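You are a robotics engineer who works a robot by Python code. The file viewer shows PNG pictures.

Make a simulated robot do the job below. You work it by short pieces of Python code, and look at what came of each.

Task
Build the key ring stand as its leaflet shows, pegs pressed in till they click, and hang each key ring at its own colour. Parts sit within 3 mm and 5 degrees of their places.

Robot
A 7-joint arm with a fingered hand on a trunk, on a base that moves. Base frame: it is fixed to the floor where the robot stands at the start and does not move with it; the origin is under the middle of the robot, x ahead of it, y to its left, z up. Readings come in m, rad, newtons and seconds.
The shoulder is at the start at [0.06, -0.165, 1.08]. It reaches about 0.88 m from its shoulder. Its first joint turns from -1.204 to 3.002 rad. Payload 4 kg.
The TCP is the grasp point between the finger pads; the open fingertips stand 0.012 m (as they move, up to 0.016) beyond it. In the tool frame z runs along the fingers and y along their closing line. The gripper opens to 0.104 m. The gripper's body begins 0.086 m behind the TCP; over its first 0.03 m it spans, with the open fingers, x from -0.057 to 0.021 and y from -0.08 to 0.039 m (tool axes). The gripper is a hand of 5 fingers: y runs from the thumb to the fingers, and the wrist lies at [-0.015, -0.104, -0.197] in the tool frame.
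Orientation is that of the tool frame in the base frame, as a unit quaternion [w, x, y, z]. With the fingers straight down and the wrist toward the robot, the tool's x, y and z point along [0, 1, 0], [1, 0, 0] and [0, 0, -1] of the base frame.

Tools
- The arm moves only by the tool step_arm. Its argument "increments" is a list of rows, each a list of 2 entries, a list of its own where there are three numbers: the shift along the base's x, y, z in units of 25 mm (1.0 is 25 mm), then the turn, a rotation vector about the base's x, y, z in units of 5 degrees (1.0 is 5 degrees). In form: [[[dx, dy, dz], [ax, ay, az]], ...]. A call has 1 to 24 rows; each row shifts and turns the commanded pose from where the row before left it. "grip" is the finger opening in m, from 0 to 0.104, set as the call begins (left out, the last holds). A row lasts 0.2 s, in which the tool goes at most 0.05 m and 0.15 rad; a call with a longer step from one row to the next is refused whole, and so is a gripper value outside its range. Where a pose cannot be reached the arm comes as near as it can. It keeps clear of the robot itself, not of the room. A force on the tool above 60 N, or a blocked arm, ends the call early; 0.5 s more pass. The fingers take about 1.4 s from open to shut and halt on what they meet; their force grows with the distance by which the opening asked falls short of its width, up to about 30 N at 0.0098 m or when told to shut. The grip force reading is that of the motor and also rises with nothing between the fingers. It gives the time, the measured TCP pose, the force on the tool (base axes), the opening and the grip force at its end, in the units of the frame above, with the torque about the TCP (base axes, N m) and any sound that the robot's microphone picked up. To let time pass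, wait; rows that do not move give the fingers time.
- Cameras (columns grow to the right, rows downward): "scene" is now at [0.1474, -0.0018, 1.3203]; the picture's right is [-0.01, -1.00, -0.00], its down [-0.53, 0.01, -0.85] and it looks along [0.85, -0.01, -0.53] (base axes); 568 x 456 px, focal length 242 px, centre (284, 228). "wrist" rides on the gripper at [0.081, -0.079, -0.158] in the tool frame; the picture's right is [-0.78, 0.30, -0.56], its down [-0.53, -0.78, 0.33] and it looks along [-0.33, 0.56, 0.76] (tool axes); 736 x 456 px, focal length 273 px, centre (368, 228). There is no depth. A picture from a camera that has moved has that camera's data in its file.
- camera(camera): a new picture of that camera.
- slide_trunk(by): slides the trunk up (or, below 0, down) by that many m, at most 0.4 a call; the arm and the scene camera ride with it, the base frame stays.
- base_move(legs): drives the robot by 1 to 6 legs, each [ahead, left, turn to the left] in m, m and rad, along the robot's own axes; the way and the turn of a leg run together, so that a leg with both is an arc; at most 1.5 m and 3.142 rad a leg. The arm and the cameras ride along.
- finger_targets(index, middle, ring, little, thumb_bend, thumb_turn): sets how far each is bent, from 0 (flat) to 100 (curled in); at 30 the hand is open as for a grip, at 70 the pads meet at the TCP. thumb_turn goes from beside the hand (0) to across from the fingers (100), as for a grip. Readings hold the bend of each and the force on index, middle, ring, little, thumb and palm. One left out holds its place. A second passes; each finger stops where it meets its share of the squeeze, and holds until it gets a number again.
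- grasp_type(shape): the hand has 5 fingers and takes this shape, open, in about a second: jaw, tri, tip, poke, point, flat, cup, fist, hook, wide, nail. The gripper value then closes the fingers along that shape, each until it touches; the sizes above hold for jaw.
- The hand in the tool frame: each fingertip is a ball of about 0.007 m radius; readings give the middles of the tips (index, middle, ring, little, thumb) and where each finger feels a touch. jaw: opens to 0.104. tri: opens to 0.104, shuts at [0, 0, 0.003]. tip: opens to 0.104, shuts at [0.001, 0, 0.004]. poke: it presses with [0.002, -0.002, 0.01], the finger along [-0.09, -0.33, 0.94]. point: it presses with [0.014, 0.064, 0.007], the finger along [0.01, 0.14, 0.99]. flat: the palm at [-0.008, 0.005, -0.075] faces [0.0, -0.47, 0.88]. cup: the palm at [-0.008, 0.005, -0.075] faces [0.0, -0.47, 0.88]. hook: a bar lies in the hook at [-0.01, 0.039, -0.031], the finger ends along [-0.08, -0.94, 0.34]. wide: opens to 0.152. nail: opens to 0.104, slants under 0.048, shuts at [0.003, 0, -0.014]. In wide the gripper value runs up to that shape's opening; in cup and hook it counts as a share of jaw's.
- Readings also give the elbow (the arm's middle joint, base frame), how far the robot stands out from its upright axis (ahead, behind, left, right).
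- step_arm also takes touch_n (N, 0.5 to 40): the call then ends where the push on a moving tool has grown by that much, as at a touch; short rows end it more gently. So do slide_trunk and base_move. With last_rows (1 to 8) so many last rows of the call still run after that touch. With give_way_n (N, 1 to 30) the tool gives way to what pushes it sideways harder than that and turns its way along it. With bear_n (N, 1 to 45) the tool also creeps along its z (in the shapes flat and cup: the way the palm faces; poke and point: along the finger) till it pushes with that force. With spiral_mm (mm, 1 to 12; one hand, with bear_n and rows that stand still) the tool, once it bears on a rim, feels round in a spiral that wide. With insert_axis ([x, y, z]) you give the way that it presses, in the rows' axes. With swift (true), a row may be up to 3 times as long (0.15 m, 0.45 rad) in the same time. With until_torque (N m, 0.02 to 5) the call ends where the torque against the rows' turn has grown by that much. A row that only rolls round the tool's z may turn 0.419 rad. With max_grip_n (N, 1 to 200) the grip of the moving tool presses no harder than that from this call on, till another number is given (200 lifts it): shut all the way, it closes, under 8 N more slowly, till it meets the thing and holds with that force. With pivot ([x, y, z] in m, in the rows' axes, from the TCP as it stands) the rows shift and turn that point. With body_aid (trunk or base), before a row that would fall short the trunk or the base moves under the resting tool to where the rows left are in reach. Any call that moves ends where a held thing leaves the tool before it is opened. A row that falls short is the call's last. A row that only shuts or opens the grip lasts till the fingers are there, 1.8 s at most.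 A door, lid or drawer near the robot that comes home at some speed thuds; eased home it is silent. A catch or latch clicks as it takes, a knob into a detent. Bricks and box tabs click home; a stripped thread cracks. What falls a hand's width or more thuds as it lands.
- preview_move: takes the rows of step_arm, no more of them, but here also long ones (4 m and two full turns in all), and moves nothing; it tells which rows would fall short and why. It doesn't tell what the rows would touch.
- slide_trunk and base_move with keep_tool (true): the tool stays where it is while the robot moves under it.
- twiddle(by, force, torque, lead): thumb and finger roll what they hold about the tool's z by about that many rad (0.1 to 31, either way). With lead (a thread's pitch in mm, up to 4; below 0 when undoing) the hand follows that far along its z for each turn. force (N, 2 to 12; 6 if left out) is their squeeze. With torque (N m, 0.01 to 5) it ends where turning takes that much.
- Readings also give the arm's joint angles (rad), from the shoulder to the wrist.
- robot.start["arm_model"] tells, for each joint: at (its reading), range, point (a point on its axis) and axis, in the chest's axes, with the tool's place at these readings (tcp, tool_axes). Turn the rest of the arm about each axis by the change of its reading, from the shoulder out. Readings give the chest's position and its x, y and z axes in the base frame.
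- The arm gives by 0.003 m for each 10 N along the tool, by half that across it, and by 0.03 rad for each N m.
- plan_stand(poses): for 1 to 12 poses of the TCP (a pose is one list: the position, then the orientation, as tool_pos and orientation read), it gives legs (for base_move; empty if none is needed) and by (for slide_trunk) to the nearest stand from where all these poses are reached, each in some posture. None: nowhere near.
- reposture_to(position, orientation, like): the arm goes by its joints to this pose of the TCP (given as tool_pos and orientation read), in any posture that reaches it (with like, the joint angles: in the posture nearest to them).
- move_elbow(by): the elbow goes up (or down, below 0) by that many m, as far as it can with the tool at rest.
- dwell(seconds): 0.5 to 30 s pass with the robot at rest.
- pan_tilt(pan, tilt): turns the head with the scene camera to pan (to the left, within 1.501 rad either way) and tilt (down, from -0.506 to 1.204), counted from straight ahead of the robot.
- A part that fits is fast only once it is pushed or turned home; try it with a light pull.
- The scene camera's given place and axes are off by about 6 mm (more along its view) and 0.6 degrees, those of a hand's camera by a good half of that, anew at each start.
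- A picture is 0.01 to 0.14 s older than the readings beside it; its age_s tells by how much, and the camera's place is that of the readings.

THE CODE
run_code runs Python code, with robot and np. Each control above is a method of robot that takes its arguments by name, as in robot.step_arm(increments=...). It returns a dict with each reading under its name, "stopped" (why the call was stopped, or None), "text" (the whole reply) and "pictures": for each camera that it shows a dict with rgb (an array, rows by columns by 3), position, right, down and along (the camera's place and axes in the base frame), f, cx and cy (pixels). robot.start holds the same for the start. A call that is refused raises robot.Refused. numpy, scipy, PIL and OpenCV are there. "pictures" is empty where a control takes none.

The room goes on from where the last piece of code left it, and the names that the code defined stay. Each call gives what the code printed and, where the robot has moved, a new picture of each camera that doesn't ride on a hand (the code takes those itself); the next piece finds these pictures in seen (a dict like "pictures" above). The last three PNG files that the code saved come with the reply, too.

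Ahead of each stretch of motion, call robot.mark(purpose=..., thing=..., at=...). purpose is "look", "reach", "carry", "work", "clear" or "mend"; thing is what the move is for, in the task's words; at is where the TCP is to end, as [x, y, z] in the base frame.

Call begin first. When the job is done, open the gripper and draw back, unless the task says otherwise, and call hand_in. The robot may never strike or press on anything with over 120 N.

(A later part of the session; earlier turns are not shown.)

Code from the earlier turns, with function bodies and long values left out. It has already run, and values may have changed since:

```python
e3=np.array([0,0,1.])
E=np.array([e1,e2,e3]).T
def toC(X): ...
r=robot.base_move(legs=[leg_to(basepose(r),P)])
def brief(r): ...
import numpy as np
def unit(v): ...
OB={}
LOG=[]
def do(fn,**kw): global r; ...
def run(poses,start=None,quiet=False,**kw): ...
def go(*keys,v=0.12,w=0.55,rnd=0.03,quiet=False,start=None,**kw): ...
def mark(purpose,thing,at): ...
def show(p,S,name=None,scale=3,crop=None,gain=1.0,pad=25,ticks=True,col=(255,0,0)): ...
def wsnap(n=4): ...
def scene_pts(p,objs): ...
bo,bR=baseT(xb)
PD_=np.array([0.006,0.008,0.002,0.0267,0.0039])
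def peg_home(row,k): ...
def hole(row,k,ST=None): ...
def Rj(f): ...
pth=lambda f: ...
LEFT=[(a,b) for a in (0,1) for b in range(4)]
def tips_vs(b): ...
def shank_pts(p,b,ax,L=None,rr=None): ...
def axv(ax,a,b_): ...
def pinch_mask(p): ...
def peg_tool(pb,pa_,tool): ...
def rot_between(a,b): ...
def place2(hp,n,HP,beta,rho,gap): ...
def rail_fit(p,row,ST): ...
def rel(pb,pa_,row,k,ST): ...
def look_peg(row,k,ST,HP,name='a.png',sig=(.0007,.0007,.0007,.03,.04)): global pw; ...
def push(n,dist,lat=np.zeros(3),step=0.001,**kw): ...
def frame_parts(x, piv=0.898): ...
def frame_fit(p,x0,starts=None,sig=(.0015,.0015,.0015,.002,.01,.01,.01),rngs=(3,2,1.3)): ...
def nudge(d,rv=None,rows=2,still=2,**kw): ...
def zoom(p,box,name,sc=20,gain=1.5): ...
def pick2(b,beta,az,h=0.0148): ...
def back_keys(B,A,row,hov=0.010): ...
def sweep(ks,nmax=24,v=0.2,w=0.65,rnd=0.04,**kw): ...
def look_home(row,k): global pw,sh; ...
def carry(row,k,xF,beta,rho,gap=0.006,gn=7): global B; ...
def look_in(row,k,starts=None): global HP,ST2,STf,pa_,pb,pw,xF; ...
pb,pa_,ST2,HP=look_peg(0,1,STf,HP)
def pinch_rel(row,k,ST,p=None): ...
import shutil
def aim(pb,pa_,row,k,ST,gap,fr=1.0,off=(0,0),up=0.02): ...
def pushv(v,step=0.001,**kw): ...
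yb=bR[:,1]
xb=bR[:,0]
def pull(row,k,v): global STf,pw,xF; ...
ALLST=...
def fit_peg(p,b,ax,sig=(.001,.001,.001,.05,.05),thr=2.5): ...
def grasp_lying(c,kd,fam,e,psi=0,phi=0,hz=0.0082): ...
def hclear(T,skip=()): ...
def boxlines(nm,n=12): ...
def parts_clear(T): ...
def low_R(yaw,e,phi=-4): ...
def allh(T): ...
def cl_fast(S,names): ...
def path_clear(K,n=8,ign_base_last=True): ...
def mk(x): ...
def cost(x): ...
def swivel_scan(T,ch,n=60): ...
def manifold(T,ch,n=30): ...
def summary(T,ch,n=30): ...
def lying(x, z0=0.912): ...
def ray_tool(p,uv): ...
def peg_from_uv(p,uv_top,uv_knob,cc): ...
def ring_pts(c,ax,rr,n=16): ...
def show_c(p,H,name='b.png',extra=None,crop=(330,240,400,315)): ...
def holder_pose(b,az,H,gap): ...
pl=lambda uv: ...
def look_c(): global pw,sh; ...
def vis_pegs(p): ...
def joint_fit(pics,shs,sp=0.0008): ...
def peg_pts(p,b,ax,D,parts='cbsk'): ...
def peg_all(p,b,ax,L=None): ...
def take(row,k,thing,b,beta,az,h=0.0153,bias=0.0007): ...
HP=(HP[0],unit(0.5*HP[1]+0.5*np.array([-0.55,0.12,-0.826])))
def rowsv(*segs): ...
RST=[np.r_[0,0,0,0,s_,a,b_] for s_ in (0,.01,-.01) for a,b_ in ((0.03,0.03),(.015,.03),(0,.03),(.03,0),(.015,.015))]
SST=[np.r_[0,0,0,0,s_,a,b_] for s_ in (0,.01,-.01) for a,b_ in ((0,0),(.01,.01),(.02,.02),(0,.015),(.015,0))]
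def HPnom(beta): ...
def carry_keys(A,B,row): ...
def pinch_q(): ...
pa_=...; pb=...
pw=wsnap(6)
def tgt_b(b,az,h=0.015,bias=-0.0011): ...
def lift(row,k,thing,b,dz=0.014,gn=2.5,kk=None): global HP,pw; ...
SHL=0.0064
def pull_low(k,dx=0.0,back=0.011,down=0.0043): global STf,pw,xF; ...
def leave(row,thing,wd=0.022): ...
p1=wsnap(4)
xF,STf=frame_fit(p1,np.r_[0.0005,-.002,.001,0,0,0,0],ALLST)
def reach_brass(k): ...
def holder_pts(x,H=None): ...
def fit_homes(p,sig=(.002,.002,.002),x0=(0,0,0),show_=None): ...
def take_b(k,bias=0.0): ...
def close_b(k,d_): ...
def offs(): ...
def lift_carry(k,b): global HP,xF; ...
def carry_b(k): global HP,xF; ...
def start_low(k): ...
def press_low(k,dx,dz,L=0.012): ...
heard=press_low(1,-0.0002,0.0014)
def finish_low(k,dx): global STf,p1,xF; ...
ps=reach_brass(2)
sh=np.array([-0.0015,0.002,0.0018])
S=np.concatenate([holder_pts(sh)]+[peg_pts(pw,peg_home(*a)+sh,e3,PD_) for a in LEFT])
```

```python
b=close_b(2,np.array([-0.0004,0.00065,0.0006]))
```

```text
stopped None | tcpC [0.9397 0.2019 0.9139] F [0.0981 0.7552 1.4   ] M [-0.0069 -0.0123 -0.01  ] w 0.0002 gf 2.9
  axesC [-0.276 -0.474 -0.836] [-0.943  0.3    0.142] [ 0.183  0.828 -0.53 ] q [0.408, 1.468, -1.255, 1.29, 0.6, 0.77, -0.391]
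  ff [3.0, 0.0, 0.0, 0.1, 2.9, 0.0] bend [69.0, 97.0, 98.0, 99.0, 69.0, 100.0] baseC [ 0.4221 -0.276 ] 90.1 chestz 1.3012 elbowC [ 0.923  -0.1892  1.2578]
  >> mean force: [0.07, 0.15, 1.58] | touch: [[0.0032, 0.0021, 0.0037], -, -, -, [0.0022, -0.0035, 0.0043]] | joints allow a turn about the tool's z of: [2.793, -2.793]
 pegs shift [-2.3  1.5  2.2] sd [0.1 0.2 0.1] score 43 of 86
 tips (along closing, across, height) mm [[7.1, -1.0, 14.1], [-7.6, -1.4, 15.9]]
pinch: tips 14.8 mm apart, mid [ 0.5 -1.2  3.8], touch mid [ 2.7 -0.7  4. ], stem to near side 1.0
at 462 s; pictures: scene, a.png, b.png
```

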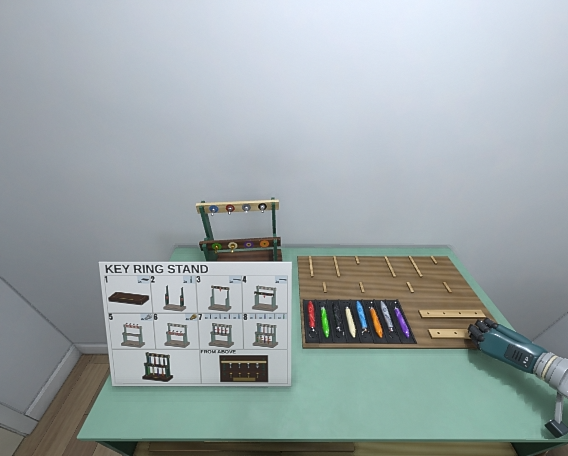

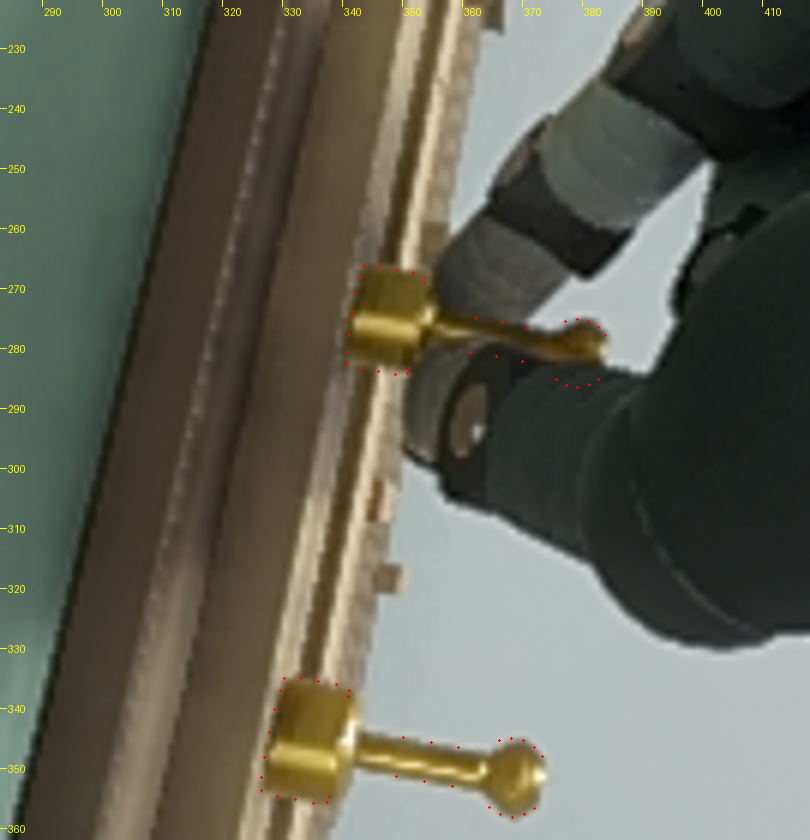

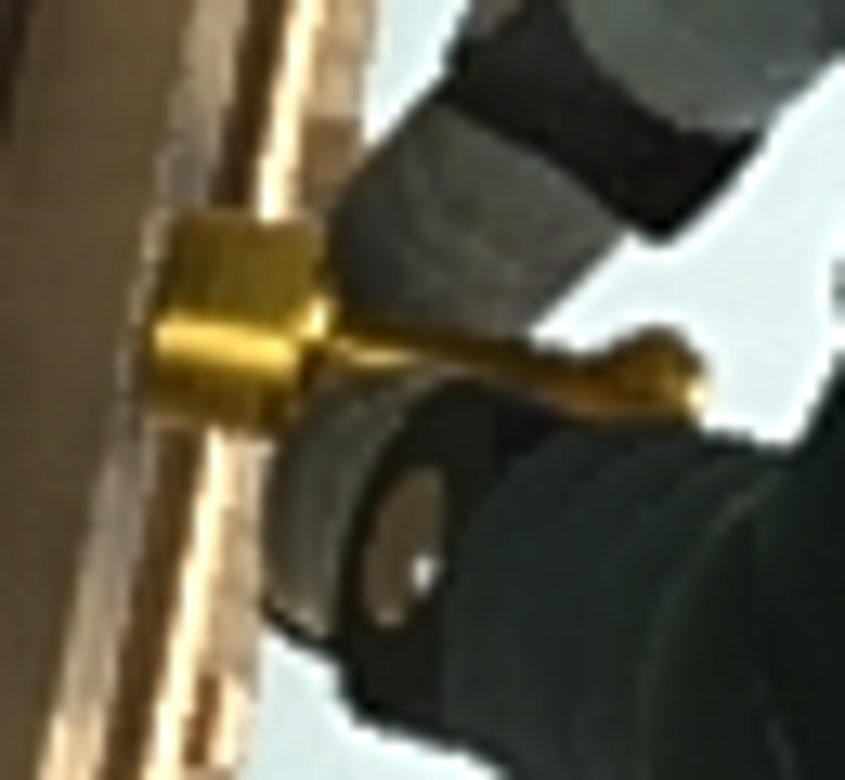

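```python
import inspect
lift(1,2,'brass peg',b)
pA=pw
zoom(pw,(330,250,395,310),'b.png',13,1.4)
```

```text
stopped None | tcpC [0.9382 0.2016 0.927 ] F [ 0.3159 -0.0145  0.3   ] M [-0.0015 -0.0316  0.    ] w 0.0001 gf 2.9
  axesC [-0.276 -0.474 -0.836] [-0.943  0.3    0.142] [ 0.183  0.828 -0.53 ] q [0.414, 1.501, -1.248, 1.326, 0.599, 0.756, -0.377]
  ff [2.6, 0.1, 0.0, 0.0, 2.7, 0.0] bend [69.0, 97.0, 98.0, 99.0, 69.0, 100.0] baseC [ 0.4221 -0.276 ] 90.1 chestz 1.3012 elbowC [ 0.9256 -0.1951  1.2643]
  >> touch: [[0.0015, 0.0012, 0.0019], -, -, -, [0.0012, -0.0046, 0.0025]] | joints allow a turn about the tool's z of: [2.793, -2.793]
 peg change [-0.7  0.3 -0.4] [0.5 2.9] score 17.1
 in hand (array([ 0.0141, -0.0024,  0.0111]), array([-0.8362,  0.0903, -0.541 ])) tips [[0.0022, 0.0059, 0.0046], [-0.0001, -0.01, 0.0037]]
pinch: tips 16.1 mm apart, mid [ 1.  -2.1  4.2], touch mid [ 1.4 -1.7  2.2], stem to near side 1.8
at 464 s; pictures: scene, a.png, b.png
```

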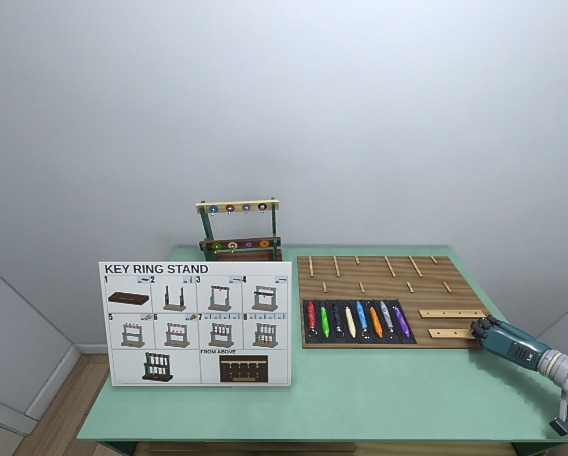

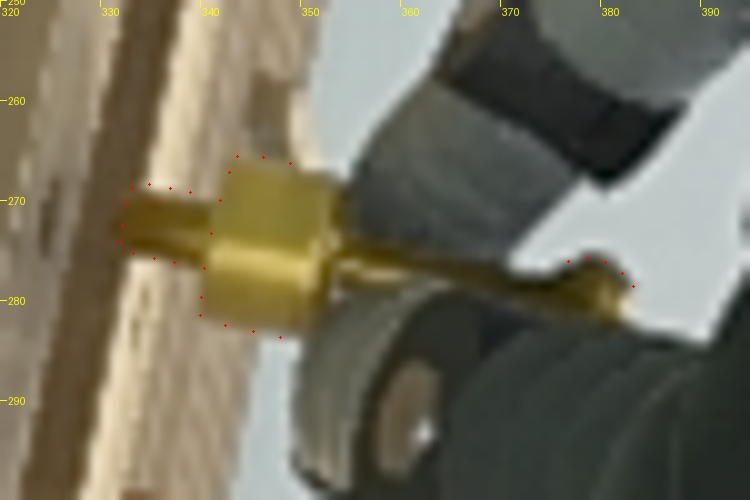

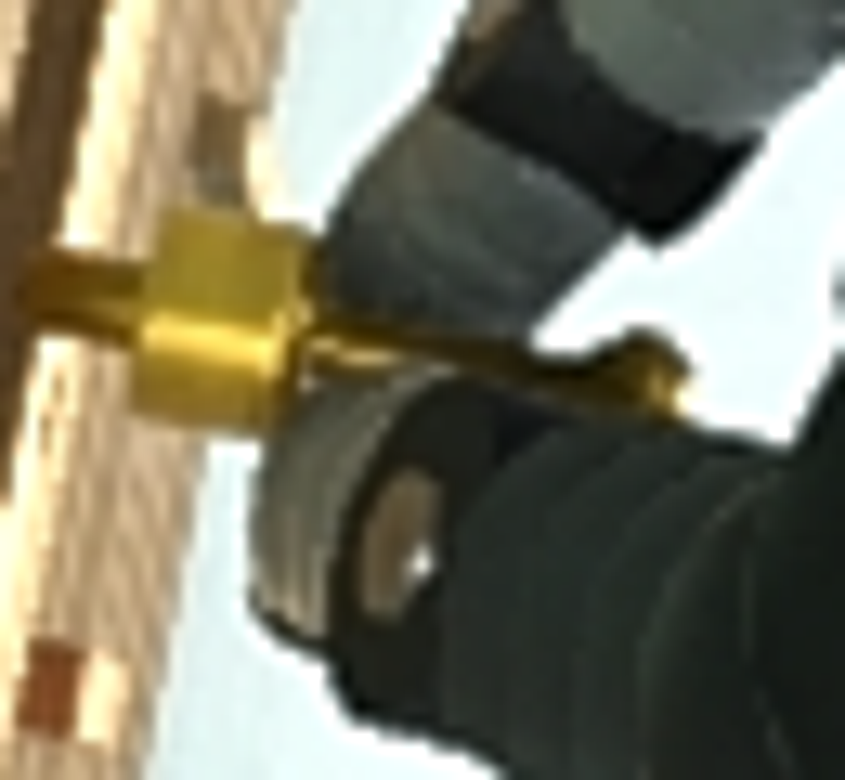

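```python
for i in range(2):
    do('dwell',seconds=1.0);pinch_q()
pB=wsnap(4)
h=HP
(pb,pa_),S=fit_peg(pB,pB['tool'][0]+pB['tool'][1]@h[0],pB['tool'][1]@h[1],sig=(.0006,.0006,.0006,.03,.05))
print(peg_tool(pb,pa_,pB['tool']))
from PIL import Image
def cmp(ps,box,name,sc=9,gain=1.4):
    ims=[Image.fromarray(np.clip(p['rgb'][box[1]:box[3],box[0]:box[2]].astype(float)*gain,0,255).astype(np.uint8)).resize(((box[2]-box[0])*sc,(box[3]-box[1])*sc),Image.BICUBIC) for p in ps]
    W=Image.new('RGB',(ims[0].width,sum(i.height for i in ims)))
    y=0
    for i in ims: W.paste(i,(0,y));y+=i.height
    W.save(name)
cmp([pA,pB],(325,255,395,295),'a.png',12)
```

```text
pinch: tips 16.1 mm apart, mid [ 1.  -2.1  4.2], touch mid [ 1.8 -1.5  2.7], stem to near side 1.6
pinch: tips 16.1 mm apart, mid [ 1.  -2.1  4.2], touch mid [ 1.8 -1.8  2.9], stem to near side 1.4
 peg change [0.  0.1 0. ] [0.3 0.1] score 17.8
(array([ 0.014 , -0.0024,  0.0111]), array([-0.8337,  0.089 , -0.545 ]))
at 466 s; pictures: scene, a.png
```

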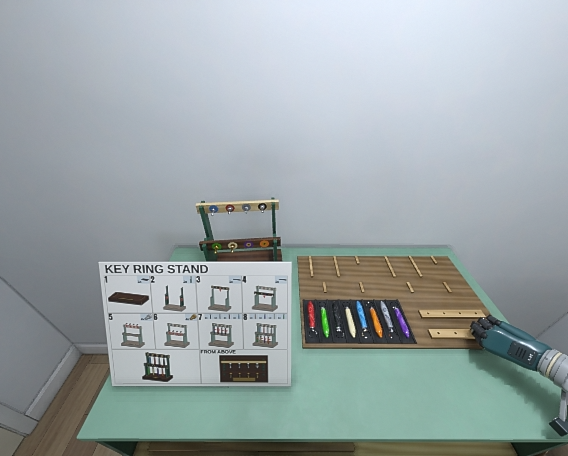

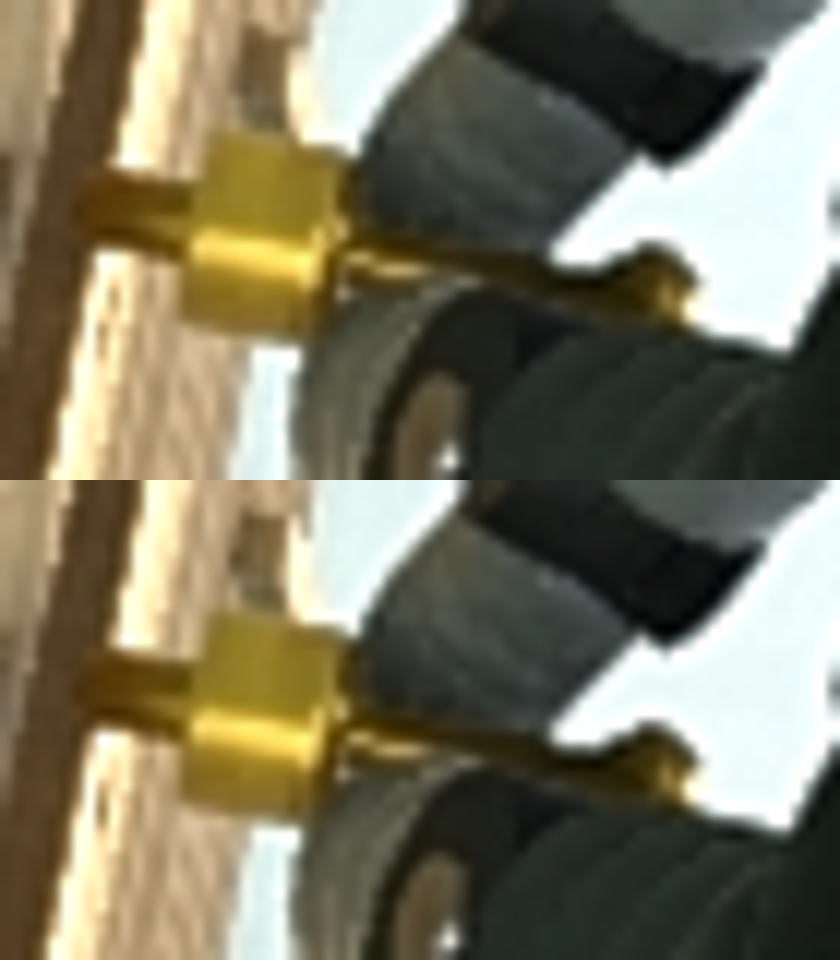

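```python
carry_b(2)
```

```text
check: n 26 arm (0.03, 'leaflet', 25) hand (0.022, 'leaflet', 25) ikerr 0.0 jmargin 0.63 q end [ 1.34  0.23 -1.45  1.31 -2.09  1.31 -0.09] elbow [0.649 0.109 1.227]
(0.021, 'lowrail')
stopped None | tcpC [0.3293 0.3837 1.0347] F [ 0.5083  0.0399 -0.9   ] M [-0.0054  0.0192  0.    ] w 0.0001 gf 2.0
  axesC [0.38  0.875 0.3  ] [ 0.669 -0.036 -0.743] [-0.639  0.483 -0.599] q [1.356, 0.251, -1.477, 1.344, -2.073, 1.293, -0.07]
  ff [2.6, 0.1, 0.0, 0.0, 2.5, 0.0] bend [69.0, 97.0, 98.0, 99.0, 69.0, 100.0] baseC [ 0.4221 -0.276 ] 90.0 chestz 1.3036 elbowC [0.653  0.1088 1.2342]
  >> touch: [[0.0015, 0.0009, 0.0032], -, -, -, [0.0024, -0.003, 0.0029]] | joints allow a turn about the tool's z of: [6.283, -1.222]
pinch: tips 16.1 mm apart, mid [ 1.  -2.1  4.2], touch mid [ 2. -1.  3.], stem to near side 1.4
 base shift [ 0.7 -1.3 -1.1] yaw -0.02 sway -0.12 rock L,R [-0.    0.18] score 177
 peg change [ 0.2  0.5 -0. ] [0.6 0.3] score 21.6
fit med|res| px [(0.17, 86)]
 change [ 0.   0.1 -0.8] mm [-0.05 -0.01 -0.  ] deg  sd [0.1 0.1 0.3] [0.25 0.18 0.06]
 tip vs hole (right, up, gap) mm [1.18 1.12 6.1 ]  axis tilt (right,up) deg [0.2 0.7]
 in hand (array([ 0.0146, -0.0023,  0.0113]), array([-0.8335,  0.0806, -0.5467])) tips [[0.0022, 0.0059, 0.0046], [-0.0001, -0.01, 0.0037]]
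  PC vs hole (right,up,out) mm [ 0.5 -0.2 28.4]
  tips vs hole (right,up,out) mm [-0.5  1.1 27.7]
  touch vs hole (right,up,out) mm [ 1.2  1.3 27.6]
at 472 s; pictures: scene, a.png
```

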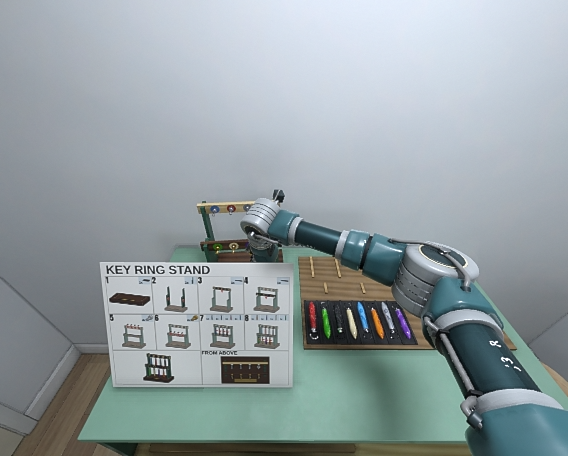

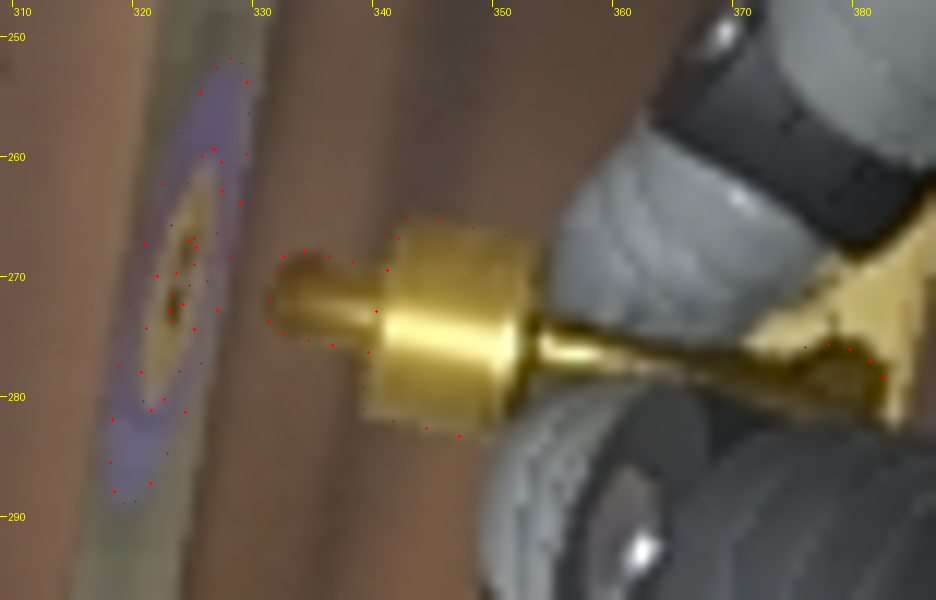

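```python
start_low(2)
```

```text
base shift [ 1.2 -2.6 -0.1] yaw 0.04 sway -0.1 rock L,R [0.17 0.34] score 186
 peg change [0.  0.1 0. ] [ 0.5 -0.2] score 21.2
fit med|res| px [(0.19, 85)]
 change [-0.1  0.1 -0.2] mm [-0.08  0.   -0.04] deg  sd [0.1 0.1 0.3] [0.24 0.18 0.06]
 tip vs hole (right, up, gap) mm [-0.28  0.14  0.75]  axis tilt (right,up) deg [0.8 0.8]
 in hand (array([ 0.0147, -0.0023,  0.0113]), array([-0.8287,  0.0846, -0.5533])) tips [[0.0022, 0.0059, 0.0046], [-0.0001, -0.01, 0.0037]]
  PC vs hole (right,up,out) mm [-1.  -1.2 23.1]
  tips vs hole (right,up,out) mm [-1.9  0.2 22.4]
  touch vs hole (right,up,out) mm [-0.1 -0.2 21.5]
stopped None | tcpC [0.3286 0.398  1.0369] F [ 0.1597 -2.0333 -0.8   ] M [ 0.0247 -0.0138 -0.02  ] w 0.0003 gf 5.0
  axesC [0.378 0.877 0.298] [ 0.669 -0.036 -0.742] [-0.64   0.48  -0.601] q [1.363, 0.225, -1.47, 1.276, -2.056, 1.281, -0.117]
  ff [4.4, 0.0, 0.0, 0.0, 3.5, 0.0] bend [70.0, 97.0, 99.0, 99.0, 69.0, 100.0] baseC [ 0.4221 -0.2761] 90.1 chestz 1.3028 elbowC [0.6442 0.1109 1.2369]
  >> touch: [[0.0026, 0.0024, 0.0038], -, -, -, [0.0016, -0.0028, 0.0034]] | joints allow a turn about the tool's z of: [6.283, -1.222]
 base shift [ 0.6 -1.   1.7] yaw 0.15 sway -0.06 rock L,R [1.98 1.89] score 167
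 peg change [-0.7 -0.6  0.8] [ 0.3 -3.9] score 15.2
fit med|res| px [(0.19, 85)]
 change [-0.2  0.2  0. ] mm [0.22 0.08 0.03] deg  sd [0.1 0.1 0.4] [0.24 0.19 0.06]
 tip vs hole (right, up, gap) mm [ 0.41  1.83 -1.76]  axis tilt (right,up) deg [ 3.7 -3.3]
 in hand (array([ 0.0141, -0.0033,  0.0109]), array([-0.8186,  0.1528, -0.5536])) tips [[0.0012, 0.0066, 0.0044], [-0.0008, -0.009, 0.0025]]
  PC vs hole (right,up,out) mm [ 0.7 -1.1 20. ]
  tips vs hole (right,up,out) mm [ 0.4 -0.3 20.4]
  touch vs hole (right,up,out) mm [ 1.8 -0.5 18.9]
pinch: tips 15.8 mm apart, mid [ 0.2 -1.2  3.4], touch mid [ 2.1 -0.2  3.6], stem to near side 0.9
at 476 s; pictures: scene, b.png, a.png
```

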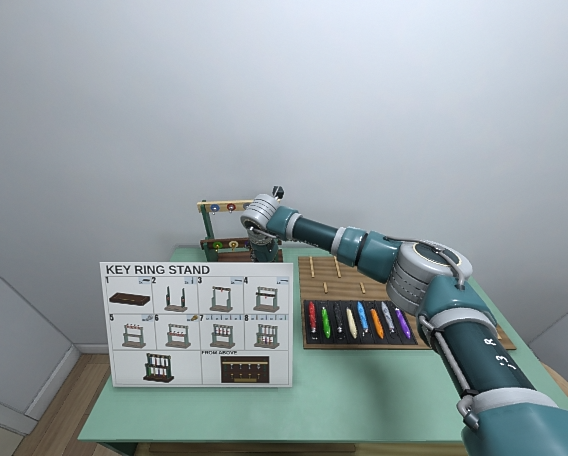

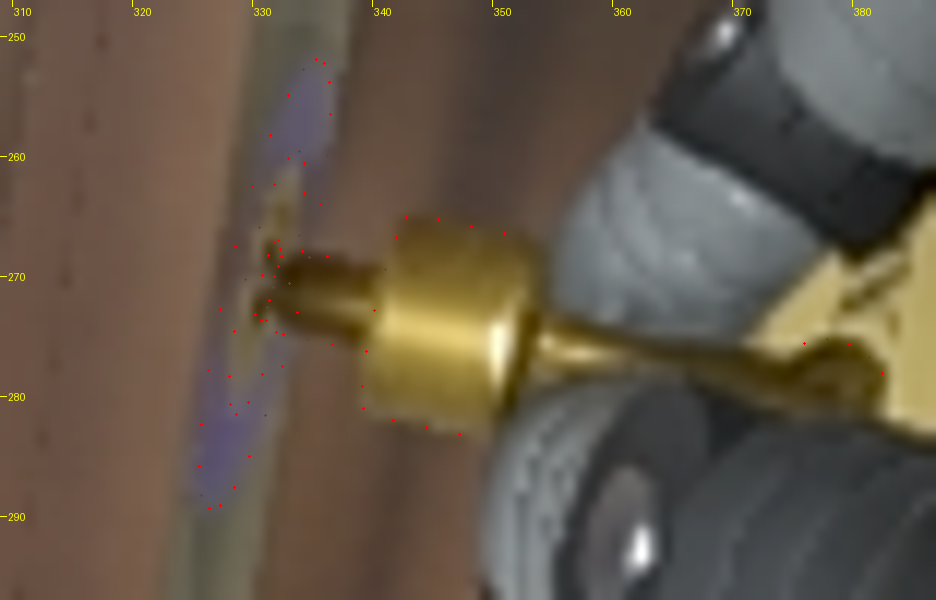

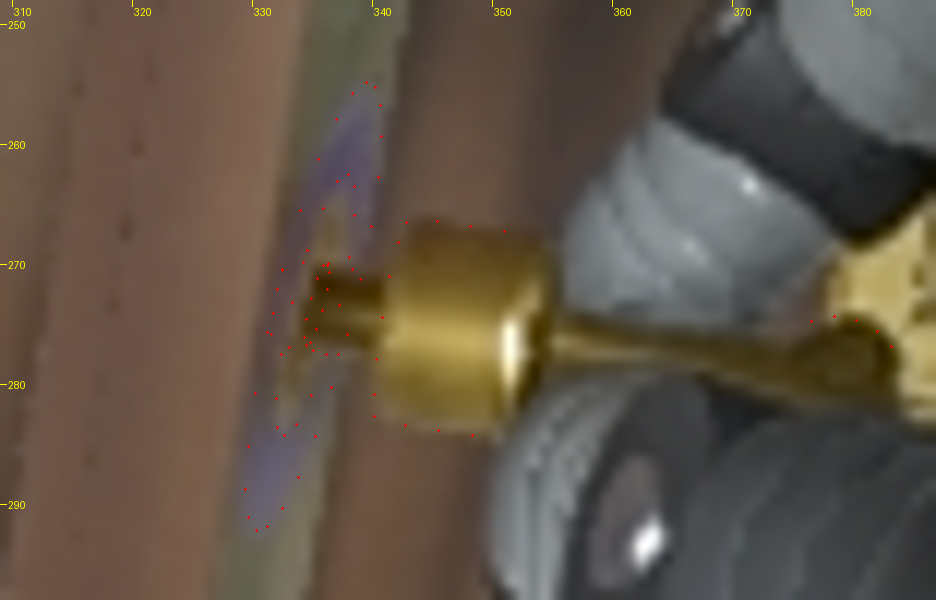

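```python
ok=press_low(2,-0.0012,0.0004);print(ok)
```

```text
stopped stopped in row 8: the force on the tool changed by as much as was asked; the commanded pose now lies on the row's line, as far along as the tool got | tcpC [0.3274 0.4001 1.0374] F [ 0.2485 -4.9182 -1.7   ] M [ 0.0178 -0.0261  0.    ] w 0.0 gf 7.2
  axesC [0.376 0.879 0.292] [ 0.671 -0.041 -0.741] [-0.639  0.475 -0.605] q [1.367, 0.209, -1.466, 1.243, -2.042, 1.285, -0.138]
  ff [8.2, 0.1, 0.0, 0.0, 6.5, 0.1] bend [70.0, 100.0, 100.0, 100.0, 71.0, 100.0] baseC [ 0.4221 -0.276 ] 90.1 chestz 1.3045 elbowC [0.6393 0.1115 1.2374]
  >> touch: [[0.0026, 0.002, 0.0043], -, -, -, [0.0021, -0.0026, 0.0034]] | joints allow a turn about the tool's z of: [6.283, -1.222] | stopped in row 8: the force on the tool changed by as much as was asked; the commanded pose now lies on the row's line, as far along as the tool got
 base shift [-0.2 -0.8  1.7] yaw 0.06 sway -0.99 rock L,R [2.36 2.5 ] score 179
 peg change [-0.1 -0.6  0. ] [-0.  -4.8] score 16.9
fit med|res| px [(0.2, 83)]
 change [-0.3  0.1 -0.2] mm [ 0.18  0.01 -0.04] deg  sd [0.1 0.1 0.3] [0.25 0.18 0.06]
 tip vs hole (right, up, gap) mm [-0.17  1.45 -3.37]  axis tilt (right,up) deg [ 6.9 -6.8]
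 in hand (array([ 0.0136, -0.0033,  0.0106]), array([-0.8053,  0.2346, -0.5445])) tips [[0.0017, 0.006, 0.0039], [-0.0012, -0.0074, 0.0035]]
  PC vs hole (right,up,out) mm [ 0.7 -1.9 17.7]
  tips vs hole (right,up,out) mm [ 0.6 -1.6 18. ]
  touch vs hole (right,up,out) mm [ 1.7 -1.3 16.2]
pinch: tips 13.7 mm apart, mid [ 0.2 -0.7  3.7], touch mid [ 2.3 -0.3  3.8], stem to near side 1.0
False
at 478 s; pictures: scene, a.png
```

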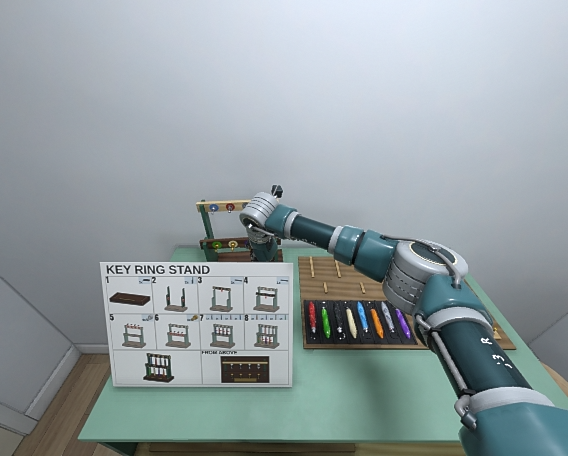

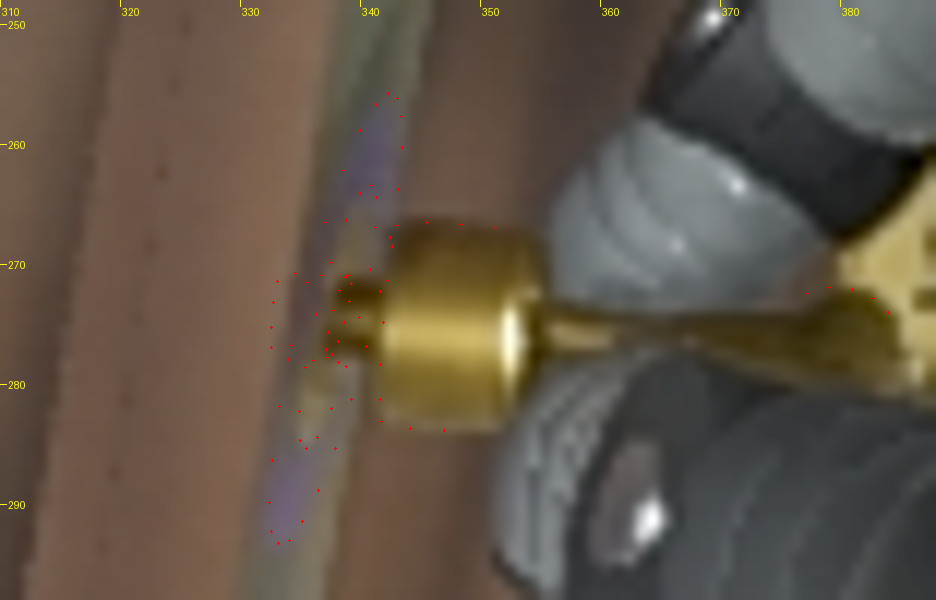

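```python
do('step_arm',increments=rowsv((yb*0.0005+e3*0.002-xb*0.0008,3),(yb*0.007+e3*0.0008,7)),touch_n=7,max_grip_n=7);brief(r);heard='snap' in r['text']
look_in(1,2,SST+[np.r_[0,0,0,0,0,.01,.035],np.r_[0,0,0,0,0,.035,.01]]);pinch_rel(1,2,ST2);pinch_q();print(heard)
```

```text
stopped stopped in row 9: the force on the tool changed by as much as was asked; the commanded pose now lies on the row's line, as far along as the tool got | tcpC [0.3245 0.4005 1.0394] F [ 0.755  -5.6062 -1.9   ] M [-0.0632  0.0029 -0.01  ] w 0.0009 gf 6.9
  axesC [0.381 0.878 0.291] [ 0.672 -0.046 -0.739] [-0.635  0.477 -0.607] q [1.37, 0.206, -1.466, 1.243, -2.042, 1.292, -0.129]
  ff [8.6, 0.1, 0.1, 0.0, 6.8, 0.1] bend [69.0, 100.0, 100.0, 100.0, 69.0, 100.0] baseC [ 0.4221 -0.276 ] 90.1 chestz 1.3045 elbowC [0.6347 0.1135 1.2369]
  >> touch: [[0.0035, 0.003, 0.0038], -, -, -, [0.0026, -0.0019, 0.0032]] | joints allow a turn about the tool's z of: [6.283, -1.222] | stopped in row 9: the force on the tool changed by as much as was asked; the commanded pose now lies on the row's line, as far along as the tool got
 base shift [ 0.4 -1.9  2.2] yaw 0.13 sway -0.87 rock L,R [2.52 2.67] score 179
 peg change [-1.3  0.5  1.1] [0.7 0.2] score 15.6
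fit med|res| px [(0.2, 84)]
 change [-0.3  0.   0.1] mm [ 0.11 -0.04 -0.02] deg  sd [0.1 0.1 0.3] [0.25 0.18 0.06]
 tip vs hole (right, up, gap) mm [-2.14  4.08 -3.75]  axis tilt (right,up) deg [ 7.  -6.4]
 in hand (array([ 0.0138, -0.005 ,  0.011 ]), array([-0.7987,  0.2318, -0.5554])) tips [[0.0017, 0.006, 0.0039], [-0.0005, -0.0068, 0.0016]]
  PC vs hole (right,up,out) mm [-0.2 -0.3 17.8]
  tips vs hole (right,up,out) mm [ 0.6  0.4 18.4]
  touch vs hole (right,up,out) mm [ 1.9  0.1 16. ]
pinch: tips 13.2 mm apart, mid [ 0.6 -0.4  2.8], touch mid [3.  0.6 3.5], stem to near side 0.7
False
at 480 s; pictures: scene, a.png
```

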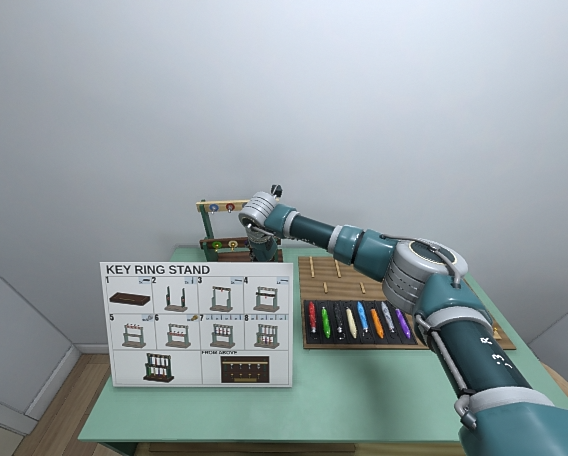

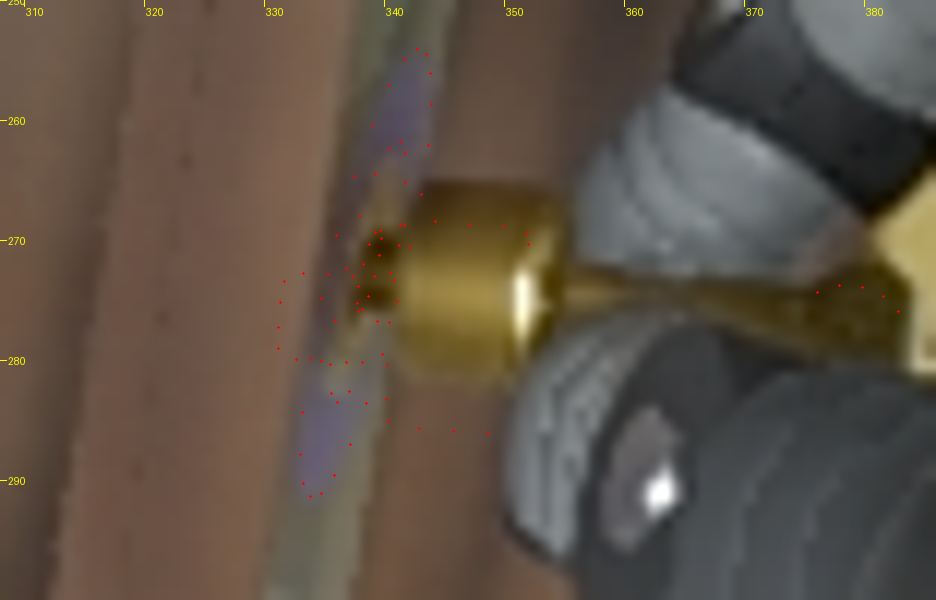

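```python
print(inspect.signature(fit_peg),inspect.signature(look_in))
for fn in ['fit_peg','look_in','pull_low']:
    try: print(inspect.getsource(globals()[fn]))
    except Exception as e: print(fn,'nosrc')
print(r['text'])
hp,n=hole(1,2,ST2)
Rr=ST2[4][1][1]
for tl in [(0,0),(0.06,-0.06),(0.1,0),(0,-0.1)]:
    ax=unit(Rr@np.array([tl[0],tl[1],1.0]))
    (pb_,pa2),S=fit_peg(pw,hp+ax*0.003,ax,sig=(.001,.001,.001,.05,.05))
    print(' tip',(Rr.T@(pb_-pa2*SHL-hp)*1000).round(2),'tilt',np.degrees(Rr.T@pa2)[:2].round(1))
show(pw,S,'a.png',scale=12,crop=(320,250,395,300),gain=1.4)
```

```text
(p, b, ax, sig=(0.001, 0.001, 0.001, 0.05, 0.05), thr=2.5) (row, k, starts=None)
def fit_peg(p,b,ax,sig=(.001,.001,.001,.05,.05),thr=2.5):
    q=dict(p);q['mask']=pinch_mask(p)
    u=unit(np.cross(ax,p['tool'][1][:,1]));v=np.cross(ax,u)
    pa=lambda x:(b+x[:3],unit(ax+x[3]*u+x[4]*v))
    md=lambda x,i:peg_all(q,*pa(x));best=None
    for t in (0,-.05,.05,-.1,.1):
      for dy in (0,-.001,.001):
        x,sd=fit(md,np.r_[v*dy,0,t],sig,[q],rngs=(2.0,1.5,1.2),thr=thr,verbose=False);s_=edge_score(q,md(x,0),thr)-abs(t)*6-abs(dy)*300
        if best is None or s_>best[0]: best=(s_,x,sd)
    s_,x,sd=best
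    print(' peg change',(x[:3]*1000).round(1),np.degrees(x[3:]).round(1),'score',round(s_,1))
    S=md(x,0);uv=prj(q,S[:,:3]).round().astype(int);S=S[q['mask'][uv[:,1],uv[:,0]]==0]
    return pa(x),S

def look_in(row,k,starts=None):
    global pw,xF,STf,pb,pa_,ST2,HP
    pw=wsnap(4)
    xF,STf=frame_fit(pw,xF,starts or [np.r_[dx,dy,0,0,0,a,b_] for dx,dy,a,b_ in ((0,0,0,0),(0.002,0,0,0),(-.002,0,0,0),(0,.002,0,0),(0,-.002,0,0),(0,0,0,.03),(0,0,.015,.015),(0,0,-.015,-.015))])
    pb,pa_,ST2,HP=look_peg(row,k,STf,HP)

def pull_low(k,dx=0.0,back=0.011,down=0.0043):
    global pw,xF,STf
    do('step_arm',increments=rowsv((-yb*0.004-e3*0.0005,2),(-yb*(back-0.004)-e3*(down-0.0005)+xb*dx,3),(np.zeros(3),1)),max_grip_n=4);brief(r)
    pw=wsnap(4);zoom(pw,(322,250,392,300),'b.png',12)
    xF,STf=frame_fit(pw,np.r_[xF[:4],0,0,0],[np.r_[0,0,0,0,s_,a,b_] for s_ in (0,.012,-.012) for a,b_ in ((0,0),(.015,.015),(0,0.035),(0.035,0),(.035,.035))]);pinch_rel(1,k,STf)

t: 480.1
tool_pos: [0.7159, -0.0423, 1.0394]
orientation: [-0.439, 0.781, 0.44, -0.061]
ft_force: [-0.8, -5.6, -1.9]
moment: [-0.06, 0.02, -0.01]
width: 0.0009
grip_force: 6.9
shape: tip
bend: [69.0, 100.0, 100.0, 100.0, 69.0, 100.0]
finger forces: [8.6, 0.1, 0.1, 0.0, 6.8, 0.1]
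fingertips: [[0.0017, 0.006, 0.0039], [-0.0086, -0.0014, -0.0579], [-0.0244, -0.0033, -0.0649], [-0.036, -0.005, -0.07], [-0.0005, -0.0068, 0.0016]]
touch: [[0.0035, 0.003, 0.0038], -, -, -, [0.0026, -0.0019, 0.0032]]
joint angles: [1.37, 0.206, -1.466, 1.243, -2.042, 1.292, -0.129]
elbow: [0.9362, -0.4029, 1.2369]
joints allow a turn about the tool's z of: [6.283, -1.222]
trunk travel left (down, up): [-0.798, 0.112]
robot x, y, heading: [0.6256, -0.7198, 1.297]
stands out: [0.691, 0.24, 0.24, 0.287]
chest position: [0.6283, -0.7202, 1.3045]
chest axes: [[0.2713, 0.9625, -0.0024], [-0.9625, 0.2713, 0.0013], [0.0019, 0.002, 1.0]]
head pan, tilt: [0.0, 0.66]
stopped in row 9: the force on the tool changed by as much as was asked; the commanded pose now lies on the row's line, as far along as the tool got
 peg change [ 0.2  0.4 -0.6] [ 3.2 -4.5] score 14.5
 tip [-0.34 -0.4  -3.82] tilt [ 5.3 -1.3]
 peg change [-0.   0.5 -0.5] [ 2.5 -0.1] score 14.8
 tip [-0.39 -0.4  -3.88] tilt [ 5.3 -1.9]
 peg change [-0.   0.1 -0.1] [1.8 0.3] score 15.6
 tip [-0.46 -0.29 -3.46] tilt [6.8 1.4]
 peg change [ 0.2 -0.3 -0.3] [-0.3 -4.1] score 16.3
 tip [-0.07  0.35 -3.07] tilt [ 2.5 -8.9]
at 480 s; pictures: a.png
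```

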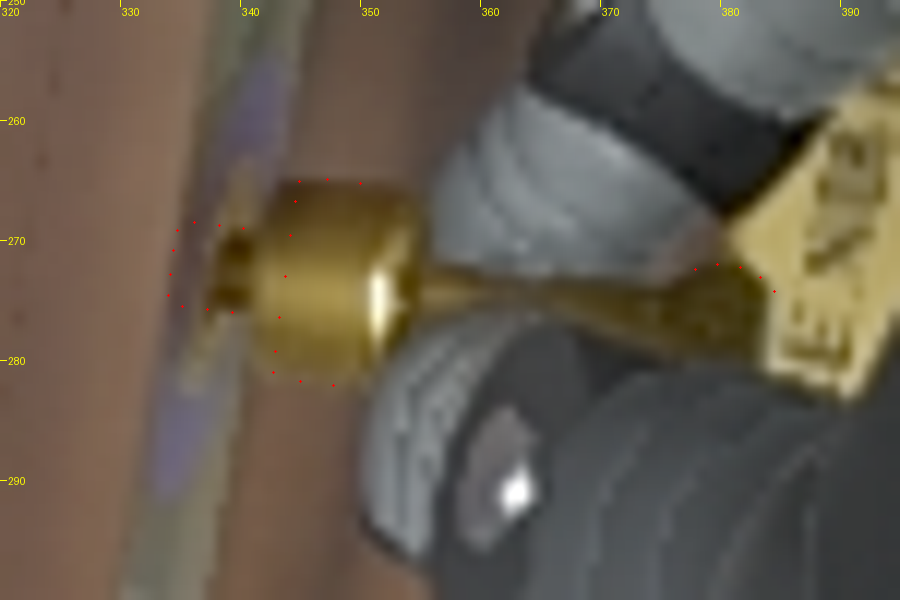

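```python
print(type(LOG[-1]),len(LOG), SHL)
def lg(e):
    return e
print(LOG[-1] if len(str(LOG[-1]))<1500 else str(LOG[-1])[:1500])
```

```text
<class 'tuple'> 197 0.0064
('step_arm', {'stopped': "stopped in row 9: the force on the tool changed by as much as was asked; the commanded pose now lies on the row's line, as far along as the tool got", 'text': "t: 480.1\ntool_pos: [0.7159, -0.0423, 1.0394]\norientation: [-0.439, 0.781, 0.44, -0.061]\nft_force: [-0.8, -5.6, -1.9]\nmoment: [-0.06, 0.02, -0.01]\nwidth: 0.0009\ngrip_force: 6.9\nshape: tip\nbend: [69.0, 100.0, 100.0, 100.0, 69.0, 100.0]\nfinger forces: [8.6, 0.1, 0.1, 0.0, 6.8, 0.1]\nfingertips: [[0.0017, 0.006, 0.0039], [-0.0086, -0.0014, -0.0579], [-0.0244, -0.0033, -0.0649], [-0.036, -0.005, -0.07], [-0.0005, -0.0068, 0.0016]]\ntouch: [[0.0035, 0.003, 0.0038], -, -, -, [0.0026, -0.0019, 0.0032]]\njoint angles: [1.37, 0.206, -1.466, 1.243, -2.042, 1.292, -0.129]\nelbow: [0.9362, -0.4029, 1.2369]\njoints allow a turn about the tool's z of: [6.283, -1.222]\ntrunk travel left (down, up): [-0.798, 0.112]\nrobot x, y, heading: [0.6256, -0.7198, 1.297]\nstands out: [0.691, 0.24, 0.24, 0.287]\nchest position: [0.6283, -0.7202, 1.3045]\nchest axes: [[0.2713, 0.9625, -0.0024], [-0.9625, 0.2713, 0.0013], [0.0019, 0.002, 1.0]]\nhead pan, tilt: [0.0, 0.66]\nstopped in row 9: the force on the tool changed by as much as was asked; the commanded pose now lies on the row's line, as far along as the tool got", 't': 480.1, 'tool_pos': [0.7159, -0.0423, 1.0394], 'orientation': [-0.439, 0.781, 0.44, -0.061], 'ft_force': [-0.8, -5.6, -1.9], 'moment': [-0.06, 0.02, -0.01], 'width': 0.0009, 'grip_force': 6.9,
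at 480 s; pictures: none, as the robot has not moved
```

```python
for i,e in enumerate(LOG):
    d=e[1]
    if 'tool_pos' not in d: continue
    P=toC(d['tool_pos'])
    if P[1]>0.37 and d['t']>250:
        print(i,d['t'],(P*1000).round(1),(E.T@np.array(d['ft_force'])).round(1),d['finger forces'][0],d['finger forces'][4],'STOP' if d['stopped'] else '', [l for l in d['text'].split('\n') if 'sound' in l or 'snap' in l or 'heard' in l], [str(x)[:0] for x in e[2:]], {k:v for k,v in (e[2].items() if len(e)>2 and isinstance(e[2],dict) else []) if k!='increments'})
```

```text
104 265.3 [ 272.6  445.4 1130.4] [ 0.2 -0.8  0.3] 3.1 3.0  [] [] {}
105 266.5 [ 273.4  451.2 1130.2] [-0.1 -0.   0.8] 2.9 3.3  [] [] {}
106 268.7 [ 271.7  456.7 1130.5] [ 0.2 -1.1 -0.7] 6.0 6.5 STOP [] [] {}
107 271.2 [ 269.9  463.  1129.3] [ 0.6 -9.3  1.6] 8.6 8.3  [] [] {}
108 272.5 [ 274.6  465.1 1132.2] [-0.1 -7.5 -0.4] 8.8 7.6  ['heard: snap'] [] {}
109 274.0 [ 276.3  461.1 1133. ] [-0.3 -0.5 -0.4] 3.4 3.4  [] [] {}
110 275.3 [ 276.   457.6 1133.5] [-0.1 -0.8 -0.2] 3.5 3.1  [] [] {}
111 277.8 [ 295.8  437.  1143.3] [0.3 0.2 0. ] 0.0 0.0  [] [] {}
117 294.6 [ 323.3  442.2 1131.4] [-0.4  0.3  0.1] 2.9 2.5  [] [] {}
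118 295.4 [ 323.2  448.8 1129.5] [-0.9  0.1  0. ] 3.4 2.7  [] [] {}
119 297.3 [ 322.9  460.3 1130.2] [-0.6 -2.7  0.8] 4.9 4.7  [] [] {}
120 299.8 [ 320.5  468.9 1131.2] [-0.1 -8.8 -0.2] 10.0 7.2  [] [] {}
121 301.0 [ 317.8  469.4 1131.7] [ 0.5 -8.8 -1.7] 10.3 6.6  ['heard: snap'] [] {}
122 302.8 [ 320.9  455.4 1132.6] [ 0.5  1.3 -0.7] 5.4 5.2  [] [] {}
123 305.2 [ 341.2  434.6 1144.5] [0.2 0.1 0.8] 0.0 0.0  [] [] {}
128 321.2 [ 366.9  444.4 1130.4] [ 0.7 -0.1 -0.4] 3.7 3.7  [] [] {}
129 322.4 [ 372.9  455.4 1128.3] [ 0.4  0.5 -0.7] 0.0 0.0  ['heard: thud'] [] {}
132 335.2 [326.1 430.4 942.6] [-0.   0.4  0. ] 0.1 0.1  [] [] {}
133 337.7 [325.9 462.6 923.5] [-1.1  0.5  0.1] 0.0 0.1  [] [] {}
134 339.5 [327.4 461.3 920.7] [ 0.9 -0.6  0.9] 1.8 0.0 STOP [] [] {}
135 340.3 [328.  461.  920.1] [-0.   0.4  1.5] 1.3 0.4  [] [] {}
136 341.8 [328.4 461.3 920.6] [-0.1 -0.5  3.2] 7.6 4.8  [] [] {}
137 343.6 [325.7 445.4 932.3] [-0.2 -0.4  0.1] 3.0 3.1  [] [] {}
147 370.8 [ 368.2  450.  1127.7] [-0.5 -1.1 -1.1] 2.9 2.9  [] [] {}
148 373.2 [ 369.8  461.2 1129.9] [ 0.  -1.1 -1.3] 3.7 3.0  [] [] {}
149 375.1 [ 369.2  465.  1129.5] [-0.2 -3.1 -1. ] 7.1 7.5 STOP [] [] {}
150 377.6 [ 369.9  472.5 1130.1] [ 0.3 -9.   0.3] 10.1 9.2  ['heard: snap'] [] {}
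151 379.4 [ 370.6  458.1 1129.6] [0.  0.6 0. ] 3.1 3.6  [] [] {}
152 381.8 [ 389.9  437.2 1139.5] [-0.1 -0.4  0. ] 0.0 0.0  [] [] {}
165 411.7 [ 231.1  376.8 1033.7] [ 0.5  0.4 -0.1] 3.4 3.3  [] [] {}
166 413.4 [ 232.5  382.5 1035. ] [ 0.4 -0.3 -0.5] 3.4 3.3  [] [] {}
167 415.2 [ 231.   390.5 1035.5] [ 0.6 -2.1 -0.9] 4.9 3.8  [] [] {}
168 417.5 [ 231.6  397.5 1038.8] [ 1.5 -8.9 -1.7] 10.7 7.2  ['heard: snap'] [] {}
169 419.0 [ 233.2  390.4 1036.8] [ 0.3 -0.7  0.5] 5.5 5.3  [] [] {}
170 421.8 [ 259.5  383.4 1057.5] [-0.1  0.4  0.7] 0.0 0.0  [] [] {}
178 441.1 [ 281.8  379.9 1035.5] [ 0.8 -0.1  0.3] 3.8 3.5  [] [] {}
179 442.7 [ 279.6  385.8 1033.8] [-0.2  1.1  0.1] 3.7 3.6  [] [] {}
180 444.4 [ 280.2  392.2 1036.7] [ 1.2 -2.6  0.3] 4.4 4.3  [] [] {}
181 447.0 [ 277.9  401.3 1039. ] [ 1.6 -8.7 -1.9] 11.6 8.0  ['heard: snap'] [] {}
182 448.7 [ 281.3  393.  1033.4] [-0.3  0.6  0.5] 4.0 4.5  [] [] {}
183 451.3 [ 305.7  387.8 1055.6] [ 0.  -0.4  0.2] 0.1 0.1  [] [] {}
192 472.5 [ 329.3  383.7 1034.7] [ 0.5  0.  -0.9] 2.6 2.5  [] [] {}
193 473.8 [ 328.2  390.5 1033.9] [-0.4 -0.2 -0.2] 2.8 2.5  [] [] {}
194 475.7 [ 328.6  398.  1036.9] [ 0.2 -2.  -0.8] 4.4 3.5  [] [] {}
195 477.9 [ 327.4  400.1 1037.4] [ 0.2 -4.9 -1.7] 8.2 6.5 STOP [] [] {}
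196 480.1 [ 324.5  400.5 1039.4] [ 0.8 -5.6 -1.9] 8.6 6.8 STOP [] [] {}
at 480 s; pictures: none, as the robot has not moved
```

```python
do('step_arm',increments=rowsv((yb*0.001-xb*0.002,3),(yb*0.0028-xb*0.0005,4),(np.zeros(3),1)),max_grip_n=7);brief(r);heard='snap' in r['text']
HP=(np.array([0.0136,-0.0022,0.0108]),unit(np.array([-0.82,0.12,-0.55])))
look_in(1,2,SST+[np.r_[0,0,0,0,0,.01,.035],np.r_[0,0,0,0,0,.035,.01]]);pinch_rel(1,2,ST2);pinch_q();print(heard)
```

```text
stopped None | tcpC [0.3218 0.4009 1.0398] F [  2.828  -11.4631  -2.7   ] M [-0.1071  0.0113 -0.06  ] w 0.0004 gf 6.5
  axesC [0.381 0.877 0.293] [ 0.673 -0.046 -0.739] [-0.634  0.478 -0.607] q [1.372, 0.194, -1.466, 1.225, -2.042, 1.29, -0.138]
  ff [12.8, 0.0, 0.0, 0.1, 6.2, 0.1] bend [69.0, 100.0, 100.0, 100.0, 69.0, 100.0] baseC [ 0.4221 -0.2761] 90.1 chestz 1.3038 elbowC [0.635  0.1082 1.2389]
  >> touch: [[0.004, 0.0043, 0.0038], -, -, -, [0.0026, -0.0035, 0.003]] | joints allow a turn about the tool's z of: [6.283, -1.222]
 base shift [-0.7 -2.   2.1] yaw 0.12 sway -1.02 rock L,R [2.52 2.55] score 177
 peg change [ 1.2 -0.  -0.6] [-0.2  0.6] score 16.3
fit med|res| px [(0.24, 78)]
 change [-0.2  0.1  0.1] mm [0.03 0.06 0.01] deg  sd [0.1 0.1 0.4] [0.25 0.21 0.06]
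 tip vs hole (right, up, gap) mm [ 0.32  1.79 -3.95]  axis tilt (right,up) deg [ 1.6 -1.9]
 in hand (array([ 0.0139, -0.0009,  0.0104]), array([-0.8271,  0.1097, -0.5512])) tips [[0.0016, 0.006, 0.004], [-0.0005, -0.0068, 0.0016]]
  PC vs hole (right,up,out) mm [-1.4  0.5 17.1]
  tips vs hole (right,up,out) mm [-0.7  1.2 17.7]
  touch vs hole (right,up,out) mm [ 0.7  1.2 15.2]
pinch: tips 13.2 mm apart, mid [ 0.6 -0.4  2.8], touch mid [3.3 0.4 3.4], stem to near side 0.9
False
at 482 s; pictures: scene, a.png
```

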